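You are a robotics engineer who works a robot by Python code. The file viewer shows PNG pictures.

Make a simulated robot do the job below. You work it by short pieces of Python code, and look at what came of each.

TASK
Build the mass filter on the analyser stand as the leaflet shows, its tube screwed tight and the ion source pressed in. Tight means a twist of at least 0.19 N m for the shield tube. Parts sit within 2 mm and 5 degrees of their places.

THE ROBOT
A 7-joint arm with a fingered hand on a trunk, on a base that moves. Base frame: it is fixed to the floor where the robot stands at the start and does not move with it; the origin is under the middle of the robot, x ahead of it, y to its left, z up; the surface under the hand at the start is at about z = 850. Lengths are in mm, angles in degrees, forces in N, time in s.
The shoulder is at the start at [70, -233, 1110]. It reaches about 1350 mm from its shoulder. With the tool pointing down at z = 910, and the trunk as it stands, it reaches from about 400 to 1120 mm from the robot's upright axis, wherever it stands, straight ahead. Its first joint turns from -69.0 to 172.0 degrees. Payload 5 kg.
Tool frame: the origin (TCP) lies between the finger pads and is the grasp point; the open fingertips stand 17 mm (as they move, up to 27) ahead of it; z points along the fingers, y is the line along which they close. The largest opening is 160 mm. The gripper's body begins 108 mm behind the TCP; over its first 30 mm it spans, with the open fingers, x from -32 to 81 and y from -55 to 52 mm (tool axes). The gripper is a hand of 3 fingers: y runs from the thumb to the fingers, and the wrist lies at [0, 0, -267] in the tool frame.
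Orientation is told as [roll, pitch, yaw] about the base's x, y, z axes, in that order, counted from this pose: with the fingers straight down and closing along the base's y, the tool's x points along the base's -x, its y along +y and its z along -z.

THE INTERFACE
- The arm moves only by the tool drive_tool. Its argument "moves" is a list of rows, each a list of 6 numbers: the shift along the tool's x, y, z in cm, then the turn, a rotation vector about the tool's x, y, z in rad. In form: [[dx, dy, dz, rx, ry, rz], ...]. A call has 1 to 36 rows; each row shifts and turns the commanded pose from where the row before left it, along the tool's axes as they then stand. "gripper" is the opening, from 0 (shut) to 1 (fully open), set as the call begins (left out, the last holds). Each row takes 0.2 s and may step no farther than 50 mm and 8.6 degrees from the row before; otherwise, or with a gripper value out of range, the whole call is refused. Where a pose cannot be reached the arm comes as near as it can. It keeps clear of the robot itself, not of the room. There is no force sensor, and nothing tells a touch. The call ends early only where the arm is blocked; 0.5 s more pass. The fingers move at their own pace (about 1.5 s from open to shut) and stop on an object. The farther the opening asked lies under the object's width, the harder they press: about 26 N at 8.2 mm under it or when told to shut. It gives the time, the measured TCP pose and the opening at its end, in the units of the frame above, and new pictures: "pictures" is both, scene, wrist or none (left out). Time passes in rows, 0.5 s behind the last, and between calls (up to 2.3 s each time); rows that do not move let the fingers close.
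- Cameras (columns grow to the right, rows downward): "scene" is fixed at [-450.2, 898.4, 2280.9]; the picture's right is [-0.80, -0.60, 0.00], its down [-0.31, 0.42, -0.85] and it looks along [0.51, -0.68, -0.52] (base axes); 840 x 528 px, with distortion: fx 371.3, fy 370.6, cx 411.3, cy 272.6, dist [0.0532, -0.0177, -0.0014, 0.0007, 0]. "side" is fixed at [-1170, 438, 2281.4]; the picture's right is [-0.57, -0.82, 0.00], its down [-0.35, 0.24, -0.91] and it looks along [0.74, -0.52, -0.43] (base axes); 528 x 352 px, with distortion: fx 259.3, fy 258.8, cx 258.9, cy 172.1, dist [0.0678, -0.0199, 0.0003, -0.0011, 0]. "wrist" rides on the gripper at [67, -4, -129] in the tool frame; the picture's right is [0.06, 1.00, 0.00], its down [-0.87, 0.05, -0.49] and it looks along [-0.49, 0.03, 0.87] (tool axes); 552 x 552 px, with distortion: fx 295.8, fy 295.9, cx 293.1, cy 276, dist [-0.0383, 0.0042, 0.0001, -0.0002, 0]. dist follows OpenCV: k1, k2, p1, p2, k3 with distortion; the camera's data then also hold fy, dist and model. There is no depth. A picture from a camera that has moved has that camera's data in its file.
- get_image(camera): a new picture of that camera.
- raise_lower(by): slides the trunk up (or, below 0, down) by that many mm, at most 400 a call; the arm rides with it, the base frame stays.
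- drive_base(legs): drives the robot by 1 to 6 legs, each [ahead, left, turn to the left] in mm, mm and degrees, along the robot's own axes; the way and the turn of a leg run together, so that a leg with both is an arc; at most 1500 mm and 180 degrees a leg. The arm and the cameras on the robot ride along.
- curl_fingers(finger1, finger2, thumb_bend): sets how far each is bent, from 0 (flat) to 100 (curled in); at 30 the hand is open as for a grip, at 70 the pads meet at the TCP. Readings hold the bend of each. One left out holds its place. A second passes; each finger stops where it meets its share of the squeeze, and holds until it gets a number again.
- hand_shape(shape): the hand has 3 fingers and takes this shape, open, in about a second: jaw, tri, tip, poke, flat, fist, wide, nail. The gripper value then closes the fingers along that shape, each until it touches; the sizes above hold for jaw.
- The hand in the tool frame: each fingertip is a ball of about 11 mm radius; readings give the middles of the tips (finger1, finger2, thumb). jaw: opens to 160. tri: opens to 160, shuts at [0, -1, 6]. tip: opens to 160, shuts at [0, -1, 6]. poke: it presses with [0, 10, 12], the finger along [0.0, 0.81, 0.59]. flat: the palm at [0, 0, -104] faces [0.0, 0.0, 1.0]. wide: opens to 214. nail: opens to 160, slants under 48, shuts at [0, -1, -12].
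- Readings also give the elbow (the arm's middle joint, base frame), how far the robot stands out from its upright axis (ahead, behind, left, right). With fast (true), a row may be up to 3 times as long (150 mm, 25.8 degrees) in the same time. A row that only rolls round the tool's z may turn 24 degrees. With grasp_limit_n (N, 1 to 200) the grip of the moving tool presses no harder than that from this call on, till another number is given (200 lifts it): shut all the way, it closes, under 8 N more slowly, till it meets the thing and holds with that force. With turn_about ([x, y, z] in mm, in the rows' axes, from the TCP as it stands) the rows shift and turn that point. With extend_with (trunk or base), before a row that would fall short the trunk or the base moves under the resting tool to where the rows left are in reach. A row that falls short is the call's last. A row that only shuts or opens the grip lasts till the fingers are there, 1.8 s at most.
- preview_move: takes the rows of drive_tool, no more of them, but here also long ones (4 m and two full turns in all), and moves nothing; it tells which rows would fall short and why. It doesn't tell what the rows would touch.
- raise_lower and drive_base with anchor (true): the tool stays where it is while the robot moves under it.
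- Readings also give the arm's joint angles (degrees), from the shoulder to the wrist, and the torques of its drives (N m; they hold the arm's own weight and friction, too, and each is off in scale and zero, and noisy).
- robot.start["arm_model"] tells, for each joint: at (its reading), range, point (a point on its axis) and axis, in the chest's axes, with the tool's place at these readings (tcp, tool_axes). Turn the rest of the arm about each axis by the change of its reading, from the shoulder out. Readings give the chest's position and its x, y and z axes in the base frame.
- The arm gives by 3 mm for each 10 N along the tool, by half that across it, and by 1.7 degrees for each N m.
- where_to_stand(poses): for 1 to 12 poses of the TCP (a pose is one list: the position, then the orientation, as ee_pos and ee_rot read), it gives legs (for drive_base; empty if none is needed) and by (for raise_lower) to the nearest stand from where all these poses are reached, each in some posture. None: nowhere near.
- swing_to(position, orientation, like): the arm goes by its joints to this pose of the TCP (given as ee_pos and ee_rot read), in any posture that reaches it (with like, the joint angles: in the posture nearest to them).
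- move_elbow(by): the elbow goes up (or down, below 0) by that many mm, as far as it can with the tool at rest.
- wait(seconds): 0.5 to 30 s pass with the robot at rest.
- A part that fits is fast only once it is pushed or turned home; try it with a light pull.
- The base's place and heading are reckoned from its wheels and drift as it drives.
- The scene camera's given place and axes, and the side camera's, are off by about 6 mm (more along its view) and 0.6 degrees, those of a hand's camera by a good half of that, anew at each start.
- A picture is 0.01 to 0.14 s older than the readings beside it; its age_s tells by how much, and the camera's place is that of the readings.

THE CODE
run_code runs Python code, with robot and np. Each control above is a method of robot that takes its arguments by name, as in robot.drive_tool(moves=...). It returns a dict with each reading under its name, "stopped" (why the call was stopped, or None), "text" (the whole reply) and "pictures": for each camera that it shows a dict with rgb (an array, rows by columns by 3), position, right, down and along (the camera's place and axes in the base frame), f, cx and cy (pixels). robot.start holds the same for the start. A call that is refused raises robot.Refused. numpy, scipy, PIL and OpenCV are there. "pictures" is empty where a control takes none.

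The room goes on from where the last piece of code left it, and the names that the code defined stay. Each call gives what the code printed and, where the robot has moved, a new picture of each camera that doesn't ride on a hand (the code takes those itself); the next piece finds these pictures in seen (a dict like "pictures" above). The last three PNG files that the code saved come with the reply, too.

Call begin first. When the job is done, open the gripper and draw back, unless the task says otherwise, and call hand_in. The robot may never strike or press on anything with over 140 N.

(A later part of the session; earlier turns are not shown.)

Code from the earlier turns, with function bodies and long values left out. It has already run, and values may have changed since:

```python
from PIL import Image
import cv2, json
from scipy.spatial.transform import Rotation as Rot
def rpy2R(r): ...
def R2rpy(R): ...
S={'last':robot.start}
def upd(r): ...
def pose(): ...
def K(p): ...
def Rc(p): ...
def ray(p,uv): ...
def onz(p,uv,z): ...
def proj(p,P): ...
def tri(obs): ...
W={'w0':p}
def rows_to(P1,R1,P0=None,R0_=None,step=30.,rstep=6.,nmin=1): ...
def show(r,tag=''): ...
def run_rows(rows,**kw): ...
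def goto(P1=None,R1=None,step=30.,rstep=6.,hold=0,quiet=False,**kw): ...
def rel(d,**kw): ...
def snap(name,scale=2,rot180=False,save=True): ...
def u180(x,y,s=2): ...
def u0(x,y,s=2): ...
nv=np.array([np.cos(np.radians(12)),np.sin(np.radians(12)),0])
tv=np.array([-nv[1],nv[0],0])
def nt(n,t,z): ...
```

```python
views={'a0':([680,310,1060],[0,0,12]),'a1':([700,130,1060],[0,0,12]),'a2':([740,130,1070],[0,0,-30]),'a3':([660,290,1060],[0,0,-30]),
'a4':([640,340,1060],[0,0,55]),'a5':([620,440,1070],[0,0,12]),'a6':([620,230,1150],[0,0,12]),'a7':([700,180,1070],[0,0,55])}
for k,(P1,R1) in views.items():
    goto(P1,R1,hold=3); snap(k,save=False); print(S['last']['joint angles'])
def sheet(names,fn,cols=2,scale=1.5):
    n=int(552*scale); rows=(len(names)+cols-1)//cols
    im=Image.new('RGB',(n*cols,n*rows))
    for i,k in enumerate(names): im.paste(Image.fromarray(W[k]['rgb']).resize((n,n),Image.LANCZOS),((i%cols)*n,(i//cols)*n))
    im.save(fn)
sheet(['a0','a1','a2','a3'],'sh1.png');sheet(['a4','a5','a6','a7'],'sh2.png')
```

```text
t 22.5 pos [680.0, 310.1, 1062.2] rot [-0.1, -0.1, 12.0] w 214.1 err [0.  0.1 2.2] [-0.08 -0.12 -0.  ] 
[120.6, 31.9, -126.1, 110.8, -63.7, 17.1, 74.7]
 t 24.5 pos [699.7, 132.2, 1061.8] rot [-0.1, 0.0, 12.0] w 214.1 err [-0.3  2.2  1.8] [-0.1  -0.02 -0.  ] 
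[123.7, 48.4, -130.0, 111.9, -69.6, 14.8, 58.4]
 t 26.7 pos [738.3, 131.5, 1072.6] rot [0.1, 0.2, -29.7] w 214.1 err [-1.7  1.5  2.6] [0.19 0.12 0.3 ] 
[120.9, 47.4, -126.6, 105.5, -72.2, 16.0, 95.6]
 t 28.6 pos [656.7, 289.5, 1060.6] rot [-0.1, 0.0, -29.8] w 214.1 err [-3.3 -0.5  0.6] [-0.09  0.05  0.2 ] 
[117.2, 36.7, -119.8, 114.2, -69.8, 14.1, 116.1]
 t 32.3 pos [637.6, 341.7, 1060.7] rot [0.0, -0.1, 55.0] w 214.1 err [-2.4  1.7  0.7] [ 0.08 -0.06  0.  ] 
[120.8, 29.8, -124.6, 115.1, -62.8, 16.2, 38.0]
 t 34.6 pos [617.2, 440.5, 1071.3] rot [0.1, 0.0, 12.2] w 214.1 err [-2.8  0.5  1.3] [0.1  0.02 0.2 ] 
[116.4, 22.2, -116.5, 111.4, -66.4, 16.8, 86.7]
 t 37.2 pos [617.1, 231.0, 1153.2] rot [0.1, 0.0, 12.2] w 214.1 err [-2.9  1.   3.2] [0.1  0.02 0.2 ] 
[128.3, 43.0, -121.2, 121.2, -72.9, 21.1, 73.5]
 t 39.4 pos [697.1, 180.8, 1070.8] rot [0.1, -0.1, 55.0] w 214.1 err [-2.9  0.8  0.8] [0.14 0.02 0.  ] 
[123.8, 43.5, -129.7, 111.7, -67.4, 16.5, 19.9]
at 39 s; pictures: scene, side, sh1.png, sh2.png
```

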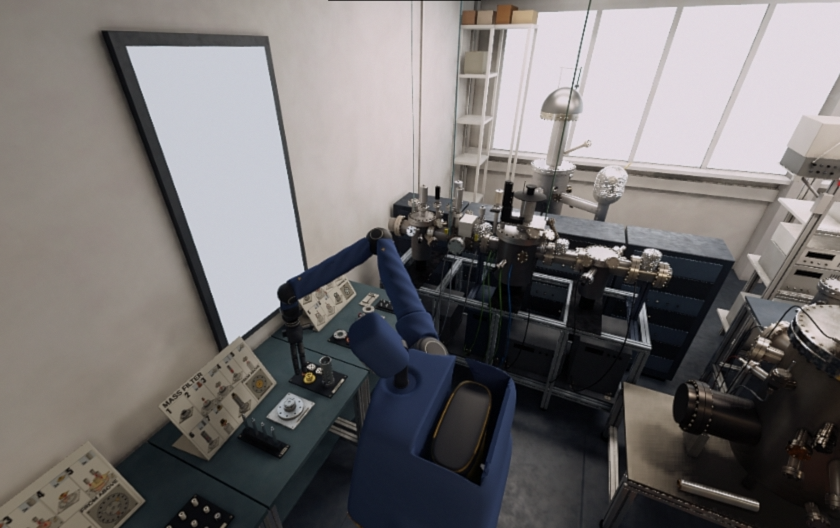

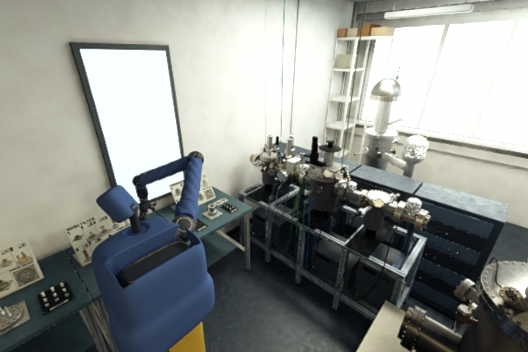

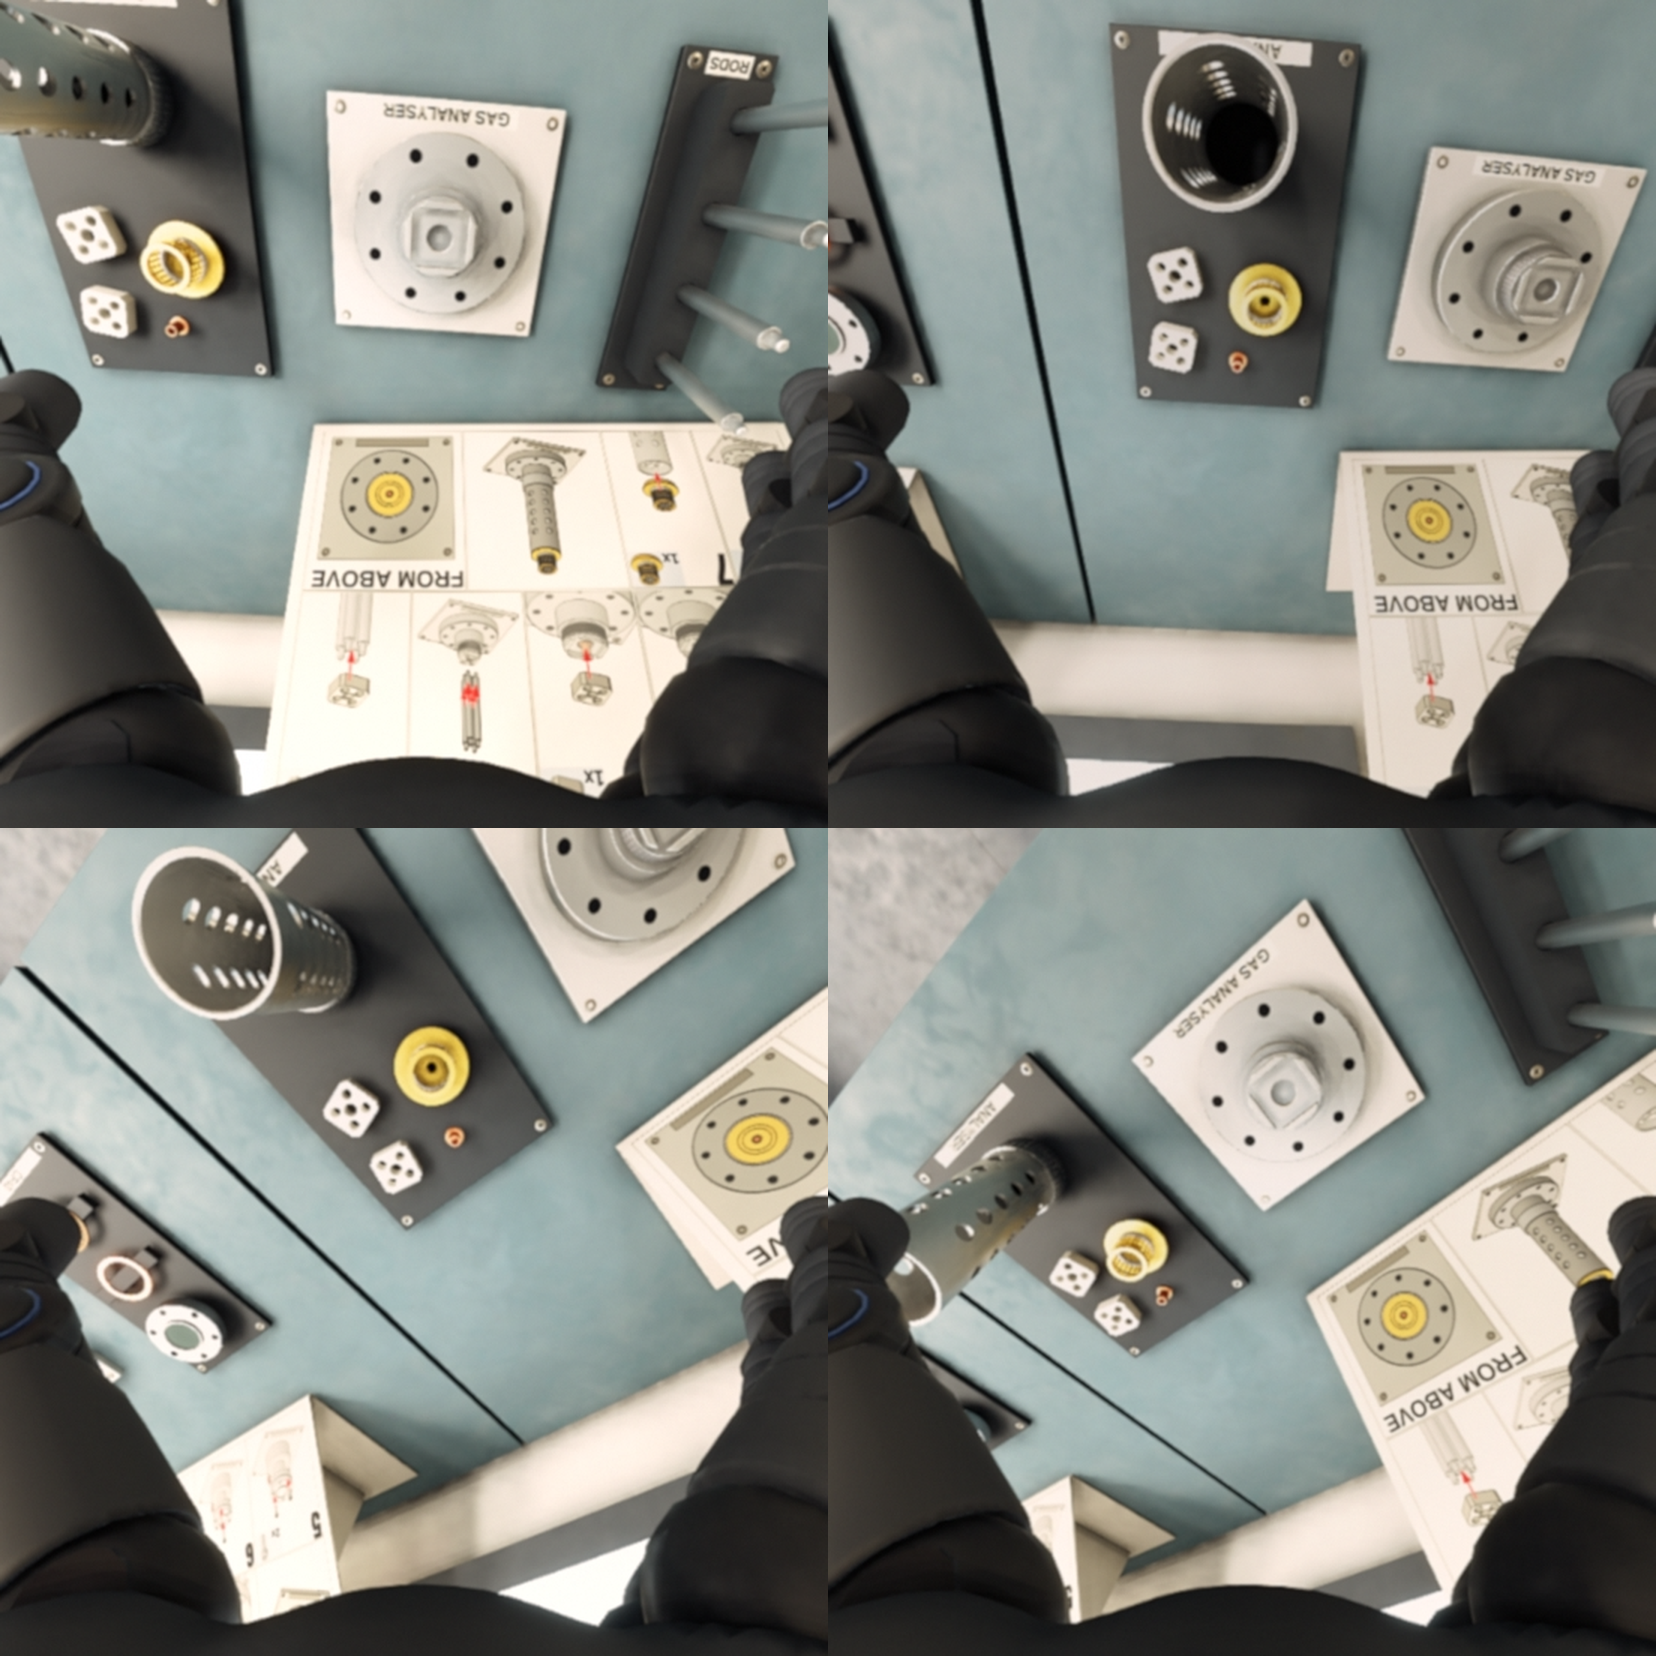

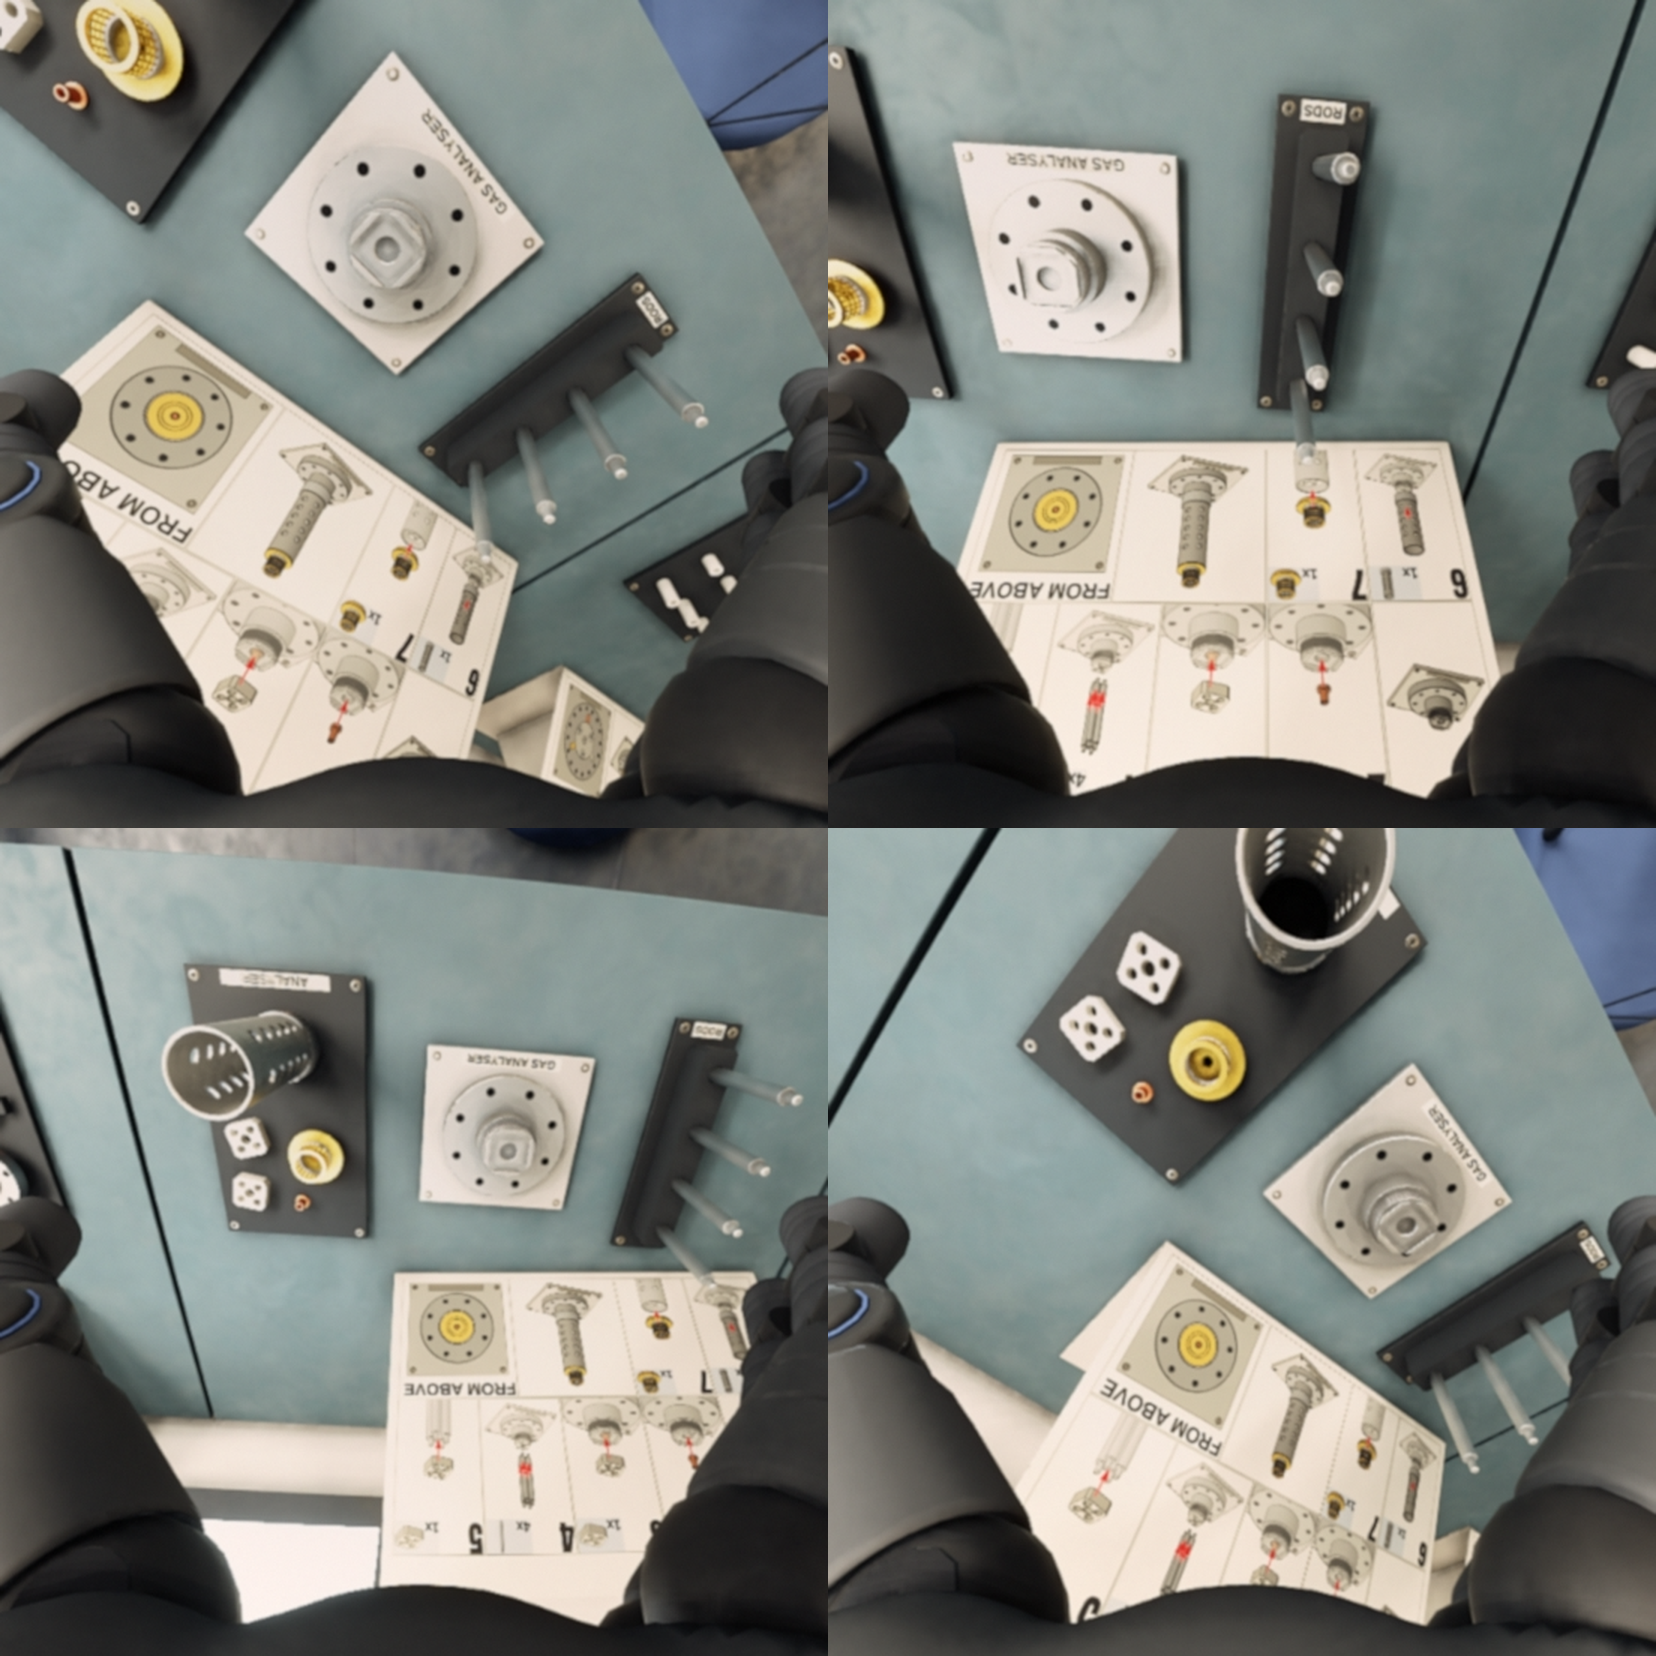

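```python
def us(x,y): return np.array([x%828,y%828])/1.5-0.5
obs0={
'h0':{'a0':(416,156),'a1':(1514,210),'a3':(1221,1046),'a4':(419,171),'a5':(1034,201)},
'h1':{'a0':(472,160),'a1':(1565,216),'a3':(1264,1010),'a4':(457,215),'a5':(1087,205)},
'h2':{'a0':(507,207),'a1':(1586,257),'a3':(1319,1017),'a4':(454,270),'a5':(1126,246)},
'h3':{'a0':(500,263),'a3':(1349,1064),'a4':(418,304),'a5':(1131,296)},
'h4':{'a0':(460,296),'a1':(1522,337),'a3':(1338,1116),'a4':(368,303),'a5':(1100,327)},
'h5':{'a0':(410,293),'a1':(1477,333),'a3':(1298,1146),'a4':(330,266),'a5':(1053,324)},
'h6':{'a0':(375,254),'a1':(1454,298),'a3':(1249,1141),'a4':(326,211)},
'h7':{'a0':(375,197),'a1':(1468,247),'a3':(1217,1101),'a4':(362,169),'a5':(1004,238)},
's0':{'a0':(340,106),'a1':(1442,161),'a4':(393,74),'a5':(967,156)},
's1':{'a0':(552,124),'a1':(1632,182),'a4':(529,243),'a5':(1165,168)},
's2':{'a0':(520,326),'a1':(1559,363),'a4':(396,363),'a5':(1171,352)},
's3':{'a0':(346,315),'a1':(1400,351),'a4':(260,233),'a5':(1007,343)},
't0':{'a1':(1121,39),'a6':(193,974),'a3':(924,1179)},
't1':{'a1':(1346,57),'a6':(355,985),'a3':(1026,1069),'a7':(1412,941)},
't2':{'a0':(261,369),'a1':(1305,401),'a4':(133,208),'a2':(540,1125),'a7':(1172,1174)},
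't3':{'a0':(97,360),'a1':(1145,392),'a2':(407,1220),'a7':(1030,1045)},
'r0':{'a0':(695,60),'a5':(1288,107),'a4':(637,287)},
'r1':{'a0':(764,68),'a5':(1356,114),'a4':(667,329)},
'r2':{'a5':(1316,405),'a0':(660,385)},
'r3':{'a0':(609,379),'a5':(1266,401),'a4':(430,451),'a3':(1536,1071)},
}
LM={}
for k,o in obs0.items():
    X,e=tri([(W[v],us(*uv)) for v,uv in o.items()]); LM[k]=X; print(k,X,np.round(e,1))
for v in views:
    P,R=W[v]['ee']; print(v,R.T@(W[v]['position']-P),Rot.from_matrix(R.T@Rc(W[v])).as_rotvec(degrees=True))
```

```text
h0 [613.89 278.62 873.31] [0.9 1.6 3.3 3.2 1.9]
h1 [606.97 313.39 873.66] [0.3 1.7 2.9 2.6 1.5]
h2 [626.27 342.8  874.34] [1.1 1.6 3.2 2.6 1.9]
h3 [659.76 350.04 877.91] [1.3 2.4 2.1 1. ]
h4 [690.74 330.4  873.23] [0.9 1.6 3.4 2.8 1.6]
h5 [697.86 295.58 873.47] [0.9 1.3 3.2 3.  1.9]
h6 [679.05 266.57 871.64] [0.3 0.7 3.4 2.7]
h7 [643.57 259.1  874.41] [0.6 1.5 3.3 3.2 1.8]
s0 [600.44 225.2  856.73] [0.8 1.  2.7 2.2]
s1 [573.44 357.31 856.33] [0.8 1.3 2.2 2.4]
s2 [705.62 384.39 855.83] [0.8 1.3 2.6 2.5]
s3 [732.61 252.18 856.52] [0.4 0.9 2.1 1.8]
t0 [590.97  11.3  856.17] [1.9 0.6 2.4]
t1 [564.8  144.84 856.57] [1.3 1.3 3.3 3.5]
t2 [796.15 193.1  857.2 ] [0.6 1.6 1.9 2.4 1.8]
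t3 [821.05  61.8  861.47] [0.4 1.8 2.1 2.2]
r0 [517.78 427.09 860.46] [0.7 2.2 2.1]
r1 [508.87 470.12 860.68] [0.6 1.7 1.7]
r2 [718.36 513.79 859.33] [1.6 1.6]
r3 [725.24 470.27 860.19] [1.  0.9 2.2 2.3]
a0 [  65.7    -0.63 -128.81] [-23.61 -22.14  84.39]
a1 [  66.57   -3.66 -128.29] [-23.7  -22.22  84.43]
a2 [  66.1    -2.34 -129.17] [-23.57 -22.26  84.45]
a3 [  66.36   -3.08 -128.49] [-23.65 -22.2   84.44]
a4 [  65.73   -4.31 -128.11] [-23.61 -22.18  84.21]
a5 [  66.71   -3.56 -128.61] [-23.6  -22.08  84.41]
a6 [  66.09   -4.52 -127.51] [-23.7  -22.06  84.49]
a7 [  64.11   -4.66 -127.82] [-23.56 -22.1   84.41]
at 39 s; pictures: none, as the robot has not moved
```

```python
for i in range(4):
    r=upd(robot.wait(seconds=0.5)); show(r); p=robot.get_image(camera='wrist')['pictures']['wrist']; P,R=pose()
    print('   ',p['position'],R.T@(p['position']-P),Rot.from_matrix(R.T@Rc(p)).as_rotvec(degrees=True),r['joint angles'],r['chest position'],r['joint torques'])
print(W['a7']['position'])
for d in ([10,0,0],[0,10,0],[-10,0,0],[0,-10,0],[0,0,10],[0,0,-10]):
    r=rel(d,hold=3,pictures='wrist'); p=r['pictures']['wrist'];P,R=pose()
    print('   ',R.T@(p['position']-P),Rot.from_matrix(R.T@Rc(p)).as_rotvec(degrees=True))
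    r=upd(robot.wait(seconds=1)); show(r,'    ')
    p=robot.get_image(camera='wrist')['pictures']['wrist'];P,R=pose()
    print('   ',R.T@(p['position']-P),Rot.from_matrix(R.T@Rc(p)).as_rotvec(degrees=True))
```

```text
t 39.9 pos [697.3, 180.7, 1070.6] rot [0.1, 0.1, 54.9] w 214.1 err [-2.7  0.7  0.6] [-0.02  0.14 -0.1 ] 
    [ 664.3  125.3 1198.3] [  64.52   -4.63 -127.6 ] [-23.71 -22.25  84.33] [123.8, 43.5, -129.7, 111.7, -67.5, 16.5, 20.0] [-62.7, 327.3, 1358.3] [27.95, -16.55, 20.63, -2.92, -0.06, 0.45, 0.21]
 t 40.4 pos [697.3, 180.7, 1070.7] rot [0.1, 0.1, 54.9] w 214.1 err [-2.7  0.7  0.7] [-0.02  0.14 -0.1 ] 
    [ 664.3  125.3 1198.4] [  64.52   -4.63 -127.6 ] [-23.71 -22.25  84.33] [123.8, 43.5, -129.7, 111.7, -67.5, 16.5, 20.0] [-62.7, 327.3, 1358.3] [28.52, -17.63, 21.24, -3.07, -0.24, 0.42, 0.24]
 t 40.9 pos [697.3, 180.7, 1070.7] rot [0.1, 0.1, 54.9] w 214.1 err [-2.7  0.7  0.7] [-0.02  0.14 -0.1 ] 
    [ 664.3  125.3 1198.4] [  64.52   -4.63 -127.6 ] [-23.71 -22.25  84.33] [123.8, 43.5, -129.7, 111.7, -67.5, 16.5, 20.0] [-62.7, 327.3, 1358.3] [27.29, -16.66, 21.01, -3.85, -0.17, 0.3, 0.23]
 t 41.5 pos [697.3, 180.7, 1070.7] rot [0.1, 0.1, 54.9] w 214.1 err [-2.7  0.7  0.7] [-0.02  0.14 -0.1 ] 
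    [ 664.3  125.3 1198.4] [  64.52   -4.63 -127.6 ] [-23.71 -22.25  84.33] [123.8, 43.5, -129.7, 111.7, -67.5, 16.5, 20.0] [-62.7, 327.3, 1358.3] [28.36, -17.28, 21.05, -2.83, -0.08, 0.57, 0.3]
[ 664.2  125.3 1198.5]
 t 42.3 pos [706.8, 182.0, 1069.4] rot [0.1, 0.0, 54.9] w 214.1 err [-3.2  2.  -0.6] [ 0.06  0.08 -0.1 ] 
    [  64.05   -5.68 -129.91] [-23.67 -22.27  84.28]
     t 43.3 pos [707.0, 182.2, 1069.2] rot [0.1, 0.1, 54.9] w 214.1 err [-3.   2.2 -0.8] [-0.02  0.14 -0.1 ] 
    [  64.28   -5.68 -129.8 ] [-23.73 -22.35  84.27]
 t 44.2 pos [707.3, 191.6, 1069.9] rot [0.1, 0.0, 54.9] w 214.1 err [-2.7  1.6 -0.1] [ 0.06  0.08 -0.1 ] 
    [  65.51   -4.99 -129.11] [-23.57 -22.14  84.35]
     t 45.2 pos [707.4, 192.1, 1069.9] rot [0.1, 0.1, 54.9] w 214.1 err [-2.6  2.1 -0.1] [-0.02  0.14 -0.1 ] 
    [  64.34   -4.38 -128.8 ] [-23.68 -22.24  84.31]
 t 46.1 pos [698.5, 192.0, 1071.1] rot [0.1, 0.1, 54.9] w 214.1 err [-1.5  2.   1.1] [-0.02  0.14 -0.1 ] 
    [  65.37   -4.99 -127.69] [-23.72 -22.33  84.3 ]
     t 47.1 pos [698.3, 191.8, 1071.2] rot [0.1, 0.1, 54.9] w 214.1 err [-1.7  1.8  1.2] [-0.02  0.14 -0.1 ] 
    [  65.38   -4.99 -127.79] [-23.73 -22.34  84.31]
 t 48.0 pos [698.1, 182.1, 1070.4] rot [0.1, 0.1, 54.9] w 214.1 err [-1.9  2.1  0.4] [-0.02  0.14 -0.1 ] 
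    [  65.26   -4.29 -129.09] [-23.74 -22.23  84.34]
     t 49.0 pos [697.9, 181.8, 1070.4] rot [0.1, 0.1, 54.9] w 214.1 err [-2.1  1.8  0.4] [-0.02  0.14 -0.1 ] 
    [  65.26   -4.29 -129.09] [-23.74 -22.22  84.34]
 t 49.9 pos [697.6, 181.6, 1082.4] rot [0.1, 0.1, 54.9] w 214.1 err [-2.4  1.6  2.4] [-0.02  0.14 -0.1 ] 
    [  64.69   -4.75 -127.7 ] [-23.66 -22.39  84.27]
     t 50.9 pos [697.3, 181.6, 1082.5] rot [0.1, 0.1, 54.9] w 214.1 err [-2.7  1.6  2.5] [-0.02  0.14 -0.1 ] 
    [  64.69   -4.75 -127.7 ] [-23.66 -22.4   84.26]
 t 51.8 pos [698.9, 181.3, 1071.9] rot [0.1, 0.0, 54.9] w 214.1 err [-1.1  1.3  1.9] [ 0.06  0.08 -0.1 ] 
    [  66.22   -4.51 -129.31] [-23.5  -22.19  84.32]
     t 52.8 pos [699.1, 181.3, 1071.7] rot [0.1, 0.1, 54.9] w 214.1 err [-0.9  1.3  1.7] [-0.02  0.14 -0.1 ] 
    [  66.39   -4.59 -129.19] [-23.59 -22.25  84.31]
at 53 s; pictures: scene, side
```

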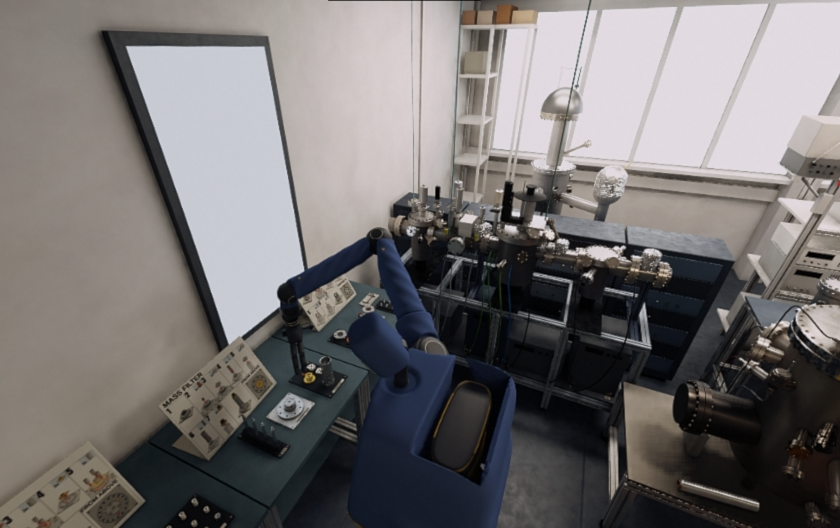

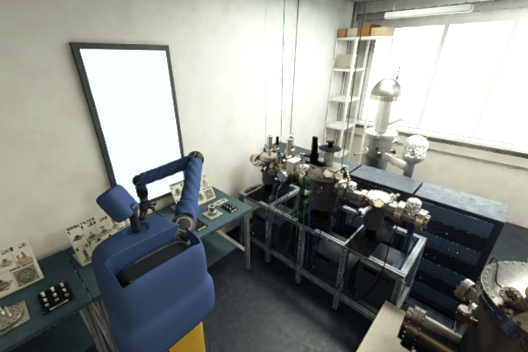

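```python
from scipy.optimize import least_squares, minimize
from scipy import ndimage as ndi
K0=K(W['a0']);D0=np.array(W['a0']['dist'],float)
def pj(cam,P):
    o,Rm=cam; c=(np.array(P,float).reshape(-1,3)-o)@Rm
    x=c[:,0]/c[:,2];y=c[:,1]/c[:,2];r2=x*x+y*y;k1,k2,p1,p2,k3=D0
    f=1+k1*r2+k2*r2*r2
    xd=x*f+2*p1*x*y+p2*(r2+2*x*x);yd=y*f+p1*(r2+2*y*y)+2*p2*x*y
    return np.c_[K0[0,0]*xd+K0[0,2],K0[1,1]*yd+K0[1,2]]
def cam_of(p): return p.get('cam') or (np.array(p['position'],float),Rc(p))
def cray(cam,uv):
    x=cv2.undistortPoints(np.array(uv,float).reshape(-1,1,2),K0,D0).reshape(-1,2)
    d=np.c_[x,np.ones(len(x))]@cam[1].T; return d/np.linalg.norm(d,axis=1)[:,None]
def conz(cam,uv,z):
    d=cray(cam,uv);return cam[0]+d*((z-cam[0][2])/d[:,2])[:,None]
def ctri(obs):
    A=np.zeros((3,3));b=np.zeros(3);L=[]
    for v,uv in obs:
        cam=cam_of(W[v]);d=cray(cam,[uv])[0];o=cam[0];M=np.eye(3)-np.outer(d,d);A+=M;b+=M@o;L.append((M,o))
    X=np.linalg.solve(A,b); return X,np.round([float(np.linalg.norm(M@(X-o))) for M,o in L],2)
def ortho(p,c,half,res=0.1,cam=None,gray=False,yaw=0):
    cam=cam or cam_of(p); n=int(round(2*half/res))+1; g=np.linspace(-half,half,n)
    B,A=np.meshgrid(g,g)  # rows: +x base, cols: +y base (as in the wrist picture)
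    cs,sn=np.cos(np.radians(yaw)),np.sin(np.radians(yaw))
    Pw=np.c_[c[0]+cs*A.ravel()-sn*B.ravel(),c[1]+sn*A.ravel()+cs*B.ravel(),np.full(n*n,c[2])]
    uv=pj(cam,Pw).astype(np.float32)
    im=p['rgb'].astype(np.float32)
    if gray: im=im.mean(2)
    return cv2.remap(im,uv[:,0].reshape(n,n),uv[:,1].reshape(n,n),cv2.INTER_CUBIC,borderMode=cv2.BORDER_REPLICATE)
def symcenter(p,X,rad,search,cam=None):
    cam=cam or cam_of(p); res=0.25; half=rad+search+1
    I=ortho(p,X,half,res,cam,True); n=I.shape[0];c=(n-1)/2
    g=np.arange(-rad,rad+.01,0.4);A,B=np.meshgrid(g,g);m=(A*A+B*B<=rad*rad);A=A[m]/res;B=B[m]/res
    def sc(d):
        a=ndi.map_coordinates(I,[c+d[0]/res+A,c+d[1]/res+B],order=1);b=ndi.map_coordinates(I,[c+d[0]/res-A,c+d[1]/res-B],order=1)
        a=a-a.mean();b=b-b.mean();return -(a@b)/(a@a+len(a)*16.)
    gs=np.arange(-search,search+.01,0.5);best=min(((sc((x,y)),x,y) for x in gs for y in gs))
    o=minimize(sc,best[1:],method='Nelder-Mead',options=dict(xatol=.005,fatol=1e-6,initial_simplex=np.array(best[1:])+np.array([[0,0],[.3,0],[0,.3]])))
    Y=np.array(X)+[o.x[0],o.x[1],0]
    return pj(cam,Y)[0],-o.fun,o.x
RAD={'h':5.5,'s':5.,'t':5.,'r':5.}
OBS={v:{} for v in W}
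for k,o in obs0.items():
    for v,uv in o.items():
        X=conz(cam_of(W[v]),[us(*uv)],LM[k][2])[0]
        u,q,d=symcenter(W[v],X,RAD[k[0]],1.5)
        if q>0.5: OBS[v][k]=u
        print(k,v,round(q,2),d,end=' | ')
    print()
```

```text
h0 a0 1.0 [ 0.06 -0.03] | h0 a1 0.99 [0.31 1.11] | h0 a3 0.99 [0.78 0.08] | h0 a4 0.99 [-0.32  0.34] | h0 a5 0.99 [0.52 0.05] | 
h1 a0 0.99 [0.25 0.51] | h1 a1 0.99 [-0.11  0.54] | h1 a3 0.99 [ 0.22 -0.06] | h1 a4 0.99 [-0.01  0.35] | h1 a5 1.0 [ 0.06 -0.13] | 
h2 a0 0.99 [ 0.16 -0.05] | h2 a1 0.99 [0.52 0.34] | h2 a3 0.99 [ 0.58 -0.21] | h2 a4 0.99 [-0.12  0.51] | h2 a5 0.99 [0.   0.56] | 
h3 a0 0.98 [-0.1  -0.33] | h3 a3 0.99 [ 0.23 -0.06] | h3 a4 0.99 [0.35 0.49] | h3 a5 0.99 [ 0.48 -0.24] | 
h4 a0 0.99 [0.09 0.33] | h4 a1 0.98 [-0.12  0.76] | h4 a3 0.99 [0.67 0.24] | h4 a4 0.99 [-0.25  0.48] | h4 a5 0.99 [0.07 0.18] | 
h5 a0 0.99 [-0.21  0.46] | h5 a1 0.99 [0.42 1.03] | h5 a3 0.99 [ 0.49 -0.11] | h5 a4 0.99 [-0.24  0.6 ] | h5 a5 0.99 [0.06 0.51] | 
h6 a0 0.99 [-0.1   0.17] | h6 a1 0.99 [0.13 0.45] | h6 a3 0.99 [0.08 0.59] | h6 a4 1.0 [-0.25  0.23] | 
h7 a0 1.0 [0.07 0.17] | h7 a1 0.99 [0.02 0.2 ] | h7 a3 0.99 [0.47 0.19] | h7 a4 1.0 [-0.53  0.39] | h7 a5 0.99 [0.49 0.14] | 
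s0 a0 0.4 [0.36 0.51] | s0 a1 0.92 [0.54 0.78] | s0 a4 0.36 [0.11 0.21] | s0 a5 0.23 [0.77 0.59] | 
s1 a0 0.87 [0.05 0.44] | s1 a1 0.93 [-0.02  0.7 ] | s1 a4 0.93 [0.07 0.19] | s1 a5 0.43 [-0.32  2.07] | 
s2 a0 0.81 [0.36 0.49] | s2 a1 0.9 [-0.34  0.35] | s2 a4 0.74 [-0.31  0.14] | s2 a5 0.48 [-0.13  1.88] | 
s3 a0 0.62 [-1.53  1.61] | s3 a1 0.6 [0.4 0.8] | s3 a4 0.52 [-0.93  2.24] | s3 a5 0.36 [-1.73  1.95] | 
t0 a1 0.45 [0.23 0.1 ] | t0 a6 0.66 [0.47 0.2 ] | t0 a3 0.81 [0.09 0.58] | 
t1 a1 0.55 [0.09 0.22] | t1 a6 0.47 [0.54 0.04] | t1 a3 0.71 [ 0.21 -0.27] | t1 a7 0.62 [-0.4   0.17] | 
t2 a0 0.87 [ 0.51 -0.19] | t2 a1 0.35 [ 0.73 -1.52] | t2 a4 0.97 [0.26 0.18] | t2 a2 0.46 [ 0.62 -0.2 ] | t2 a7 0.51 [ 0.53 -0.08] | 
t3 a0 0.7 [-0.33  0.72] | t3 a1 0.94 [-0.21  0.45] | t3 a2 0.79 [ 0.69 -0.12] | t3 a7 0.95 [0.39 0.54] | 
r0 a0 0.31 [-0.1  -0.26] | r0 a5 0.6 [0.35 0.37] | r0 a4 0.36 [-1.93  0.24] | 
r1 a0 0.39 [-1.7  -1.22] | r1 a5 0.54 [-0.35  0.07] | r1 a4 0.41 [-0.42 -1.47] | 
r2 a5 0.57 [-0.06  0.74] | r2 a0 0.81 [ 1.   -0.04] | 
r3 a0 0.74 [ 0.53 -0.1 ] | r3 a5 0.26 [ 0.08 -0.09] | r3 a4 0.47 [ 0.11 -0.52] | r3 a3 0.83 [0.77 0.11] |
at 53 s; pictures: none, as the robot has not moved
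```

```python
tiles=[]
for k,o in obs0.items():
    if k[0]=='h' and k!='h0': continue
    row=[]
    for v,uv in o.items():
        X=conz(cam_of(W[v]),[us(*uv)],LM[k][2])[0]
        row.append(ortho(W[v],X,8,0.16))
    while len(row)<5: row.append(row[0]*0)
    tiles.append(np.vstack(row))
Image.fromarray(np.clip(np.hstack(tiles),0,255).astype(np.uint8)).save('t.png')
```

```text
at 53 s; pictures: t.png
```

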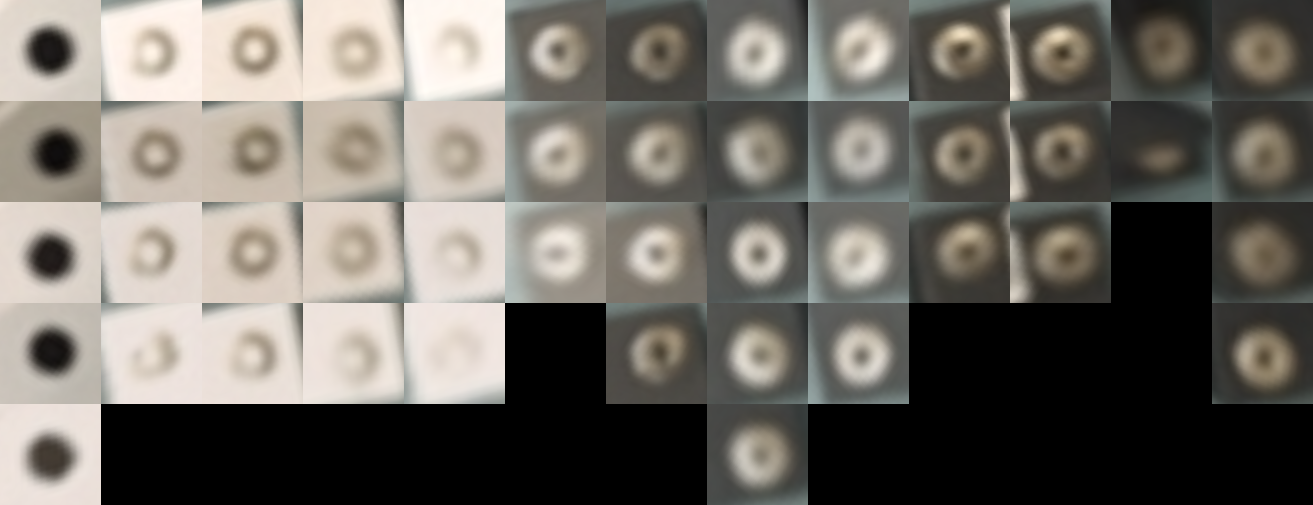

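```python
views2={'b0':([650,300,1060],[0,0,100]),'b1':([650,305,1060],[0,0,140]),'b2':([650,305,1060],[0,0,60]),'b3':([640,305,1050],[0,20,12]),'b4':([630,305,1050],[0,-20,12]),
'b5':([650,305,1080],[18,0,12]),'b6':([650,305,1080],[-18,0,12]),'b7':([650,305,1060],[0,0,-70]),'b8':([660,305,1060],[0,0,12])}
goto([650,300,1070],[0,0,55])
for k,(P1,R1) in views2.items():
    goto(P1,R1,hold=4); snap(k,save=False); print(S['last']['joint angles'])
sheet(list(views2),'sh1.png',cols=3,scale=1)
```

```text
t 54.3 pos [649.5, 301.9, 1073.4] rot [0.0, 0.0, 54.9] w 214.1 err [-0.5  1.9  3.4] [ 0.  -0.  -0.1] 
 t 56.8 pos [648.2, 301.4, 1059.7] rot [-0.1, 0.2, 99.8] w 214.1 err [-1.8  1.4 -0.3] [-0.18 -0.13 -0.2 ] 
[120.4, 34.0, -124.5, 115.4, -65.0, 15.1, -10.8]
 t 59.1 pos [646.7, 306.0, 1061.8] rot [0.2, -0.2, 140.0] w 214.1 err [-3.3  1.   1.8] [-0.02  0.28  0.  ] 
[121.3, 33.1, -125.9, 115.2, -63.4, 16.1, -50.5]
 t 62.8 pos [649.3, 305.3, 1061.7] rot [0.1, -0.1, 60.1] w 214.1 err [-0.7  0.3  1.7] [0.14 0.04 0.1 ] 
[116.5, 35.7, -118.7, 114.9, -69.8, 13.9, 28.1]
 t 65.6 pos [637.2, 305.7, 1049.8] rot [0.0, 20.0, 12.2] w 214.1 err [-2.8  0.7 -0.2] [-0.   0.   0.2] 
[115.2, 28.8, -123.9, 102.2, -73.1, 35.4, 66.6]
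 t 67.8 pos [626.5, 304.6, 1050.2] rot [0.1, -19.9, 11.9] w 214.1 err [-3.5 -0.4  0.2] [ 0.07  0.12 -0.07] 
[119.3, 36.9, -123.1, 129.9, -63.8, -11.4, 88.1]
 t 69.7 pos [646.0, 306.4, 1079.9] rot [17.9, -0.2, 12.0] w 214.1 err [-4.   1.4 -0.1] [-0.06 -0.22 -0.  ] 
[117.3, 46.4, -119.4, 116.3, -56.5, 18.6, 71.4]
 t 72.2 pos [647.6, 306.5, 1080.9] rot [-18.1, -0.1, 12.1] w 214.1 err [-2.4  1.5  0.9] [-0.08 -0.12  0.1 ] 
[123.5, 20.0, -128.4, 112.6, -74.1, 17.7, 81.7]
 t 75.8 pos [647.3, 306.2, 1060.8] rot [-0.2, 0.0, -70.0] w 214.1 err [-2.7  1.2  0.8] [-0.07  0.19 -0.  ] 
[117.0, 35.1, -119.6, 114.8, -69.2, 14.3, 158.4]
 t 79.5 pos [656.8, 306.3, 1060.2] rot [0.3, -0.1, 11.9] w 214.1 err [-3.2  1.3  0.2] [ 0.31 -0.04 -0.1 ] 
[121.5, 32.8, -126.7, 114.2, -62.6, 16.2, 76.9]
at 80 s; pictures: scene, side, sh1.png
```

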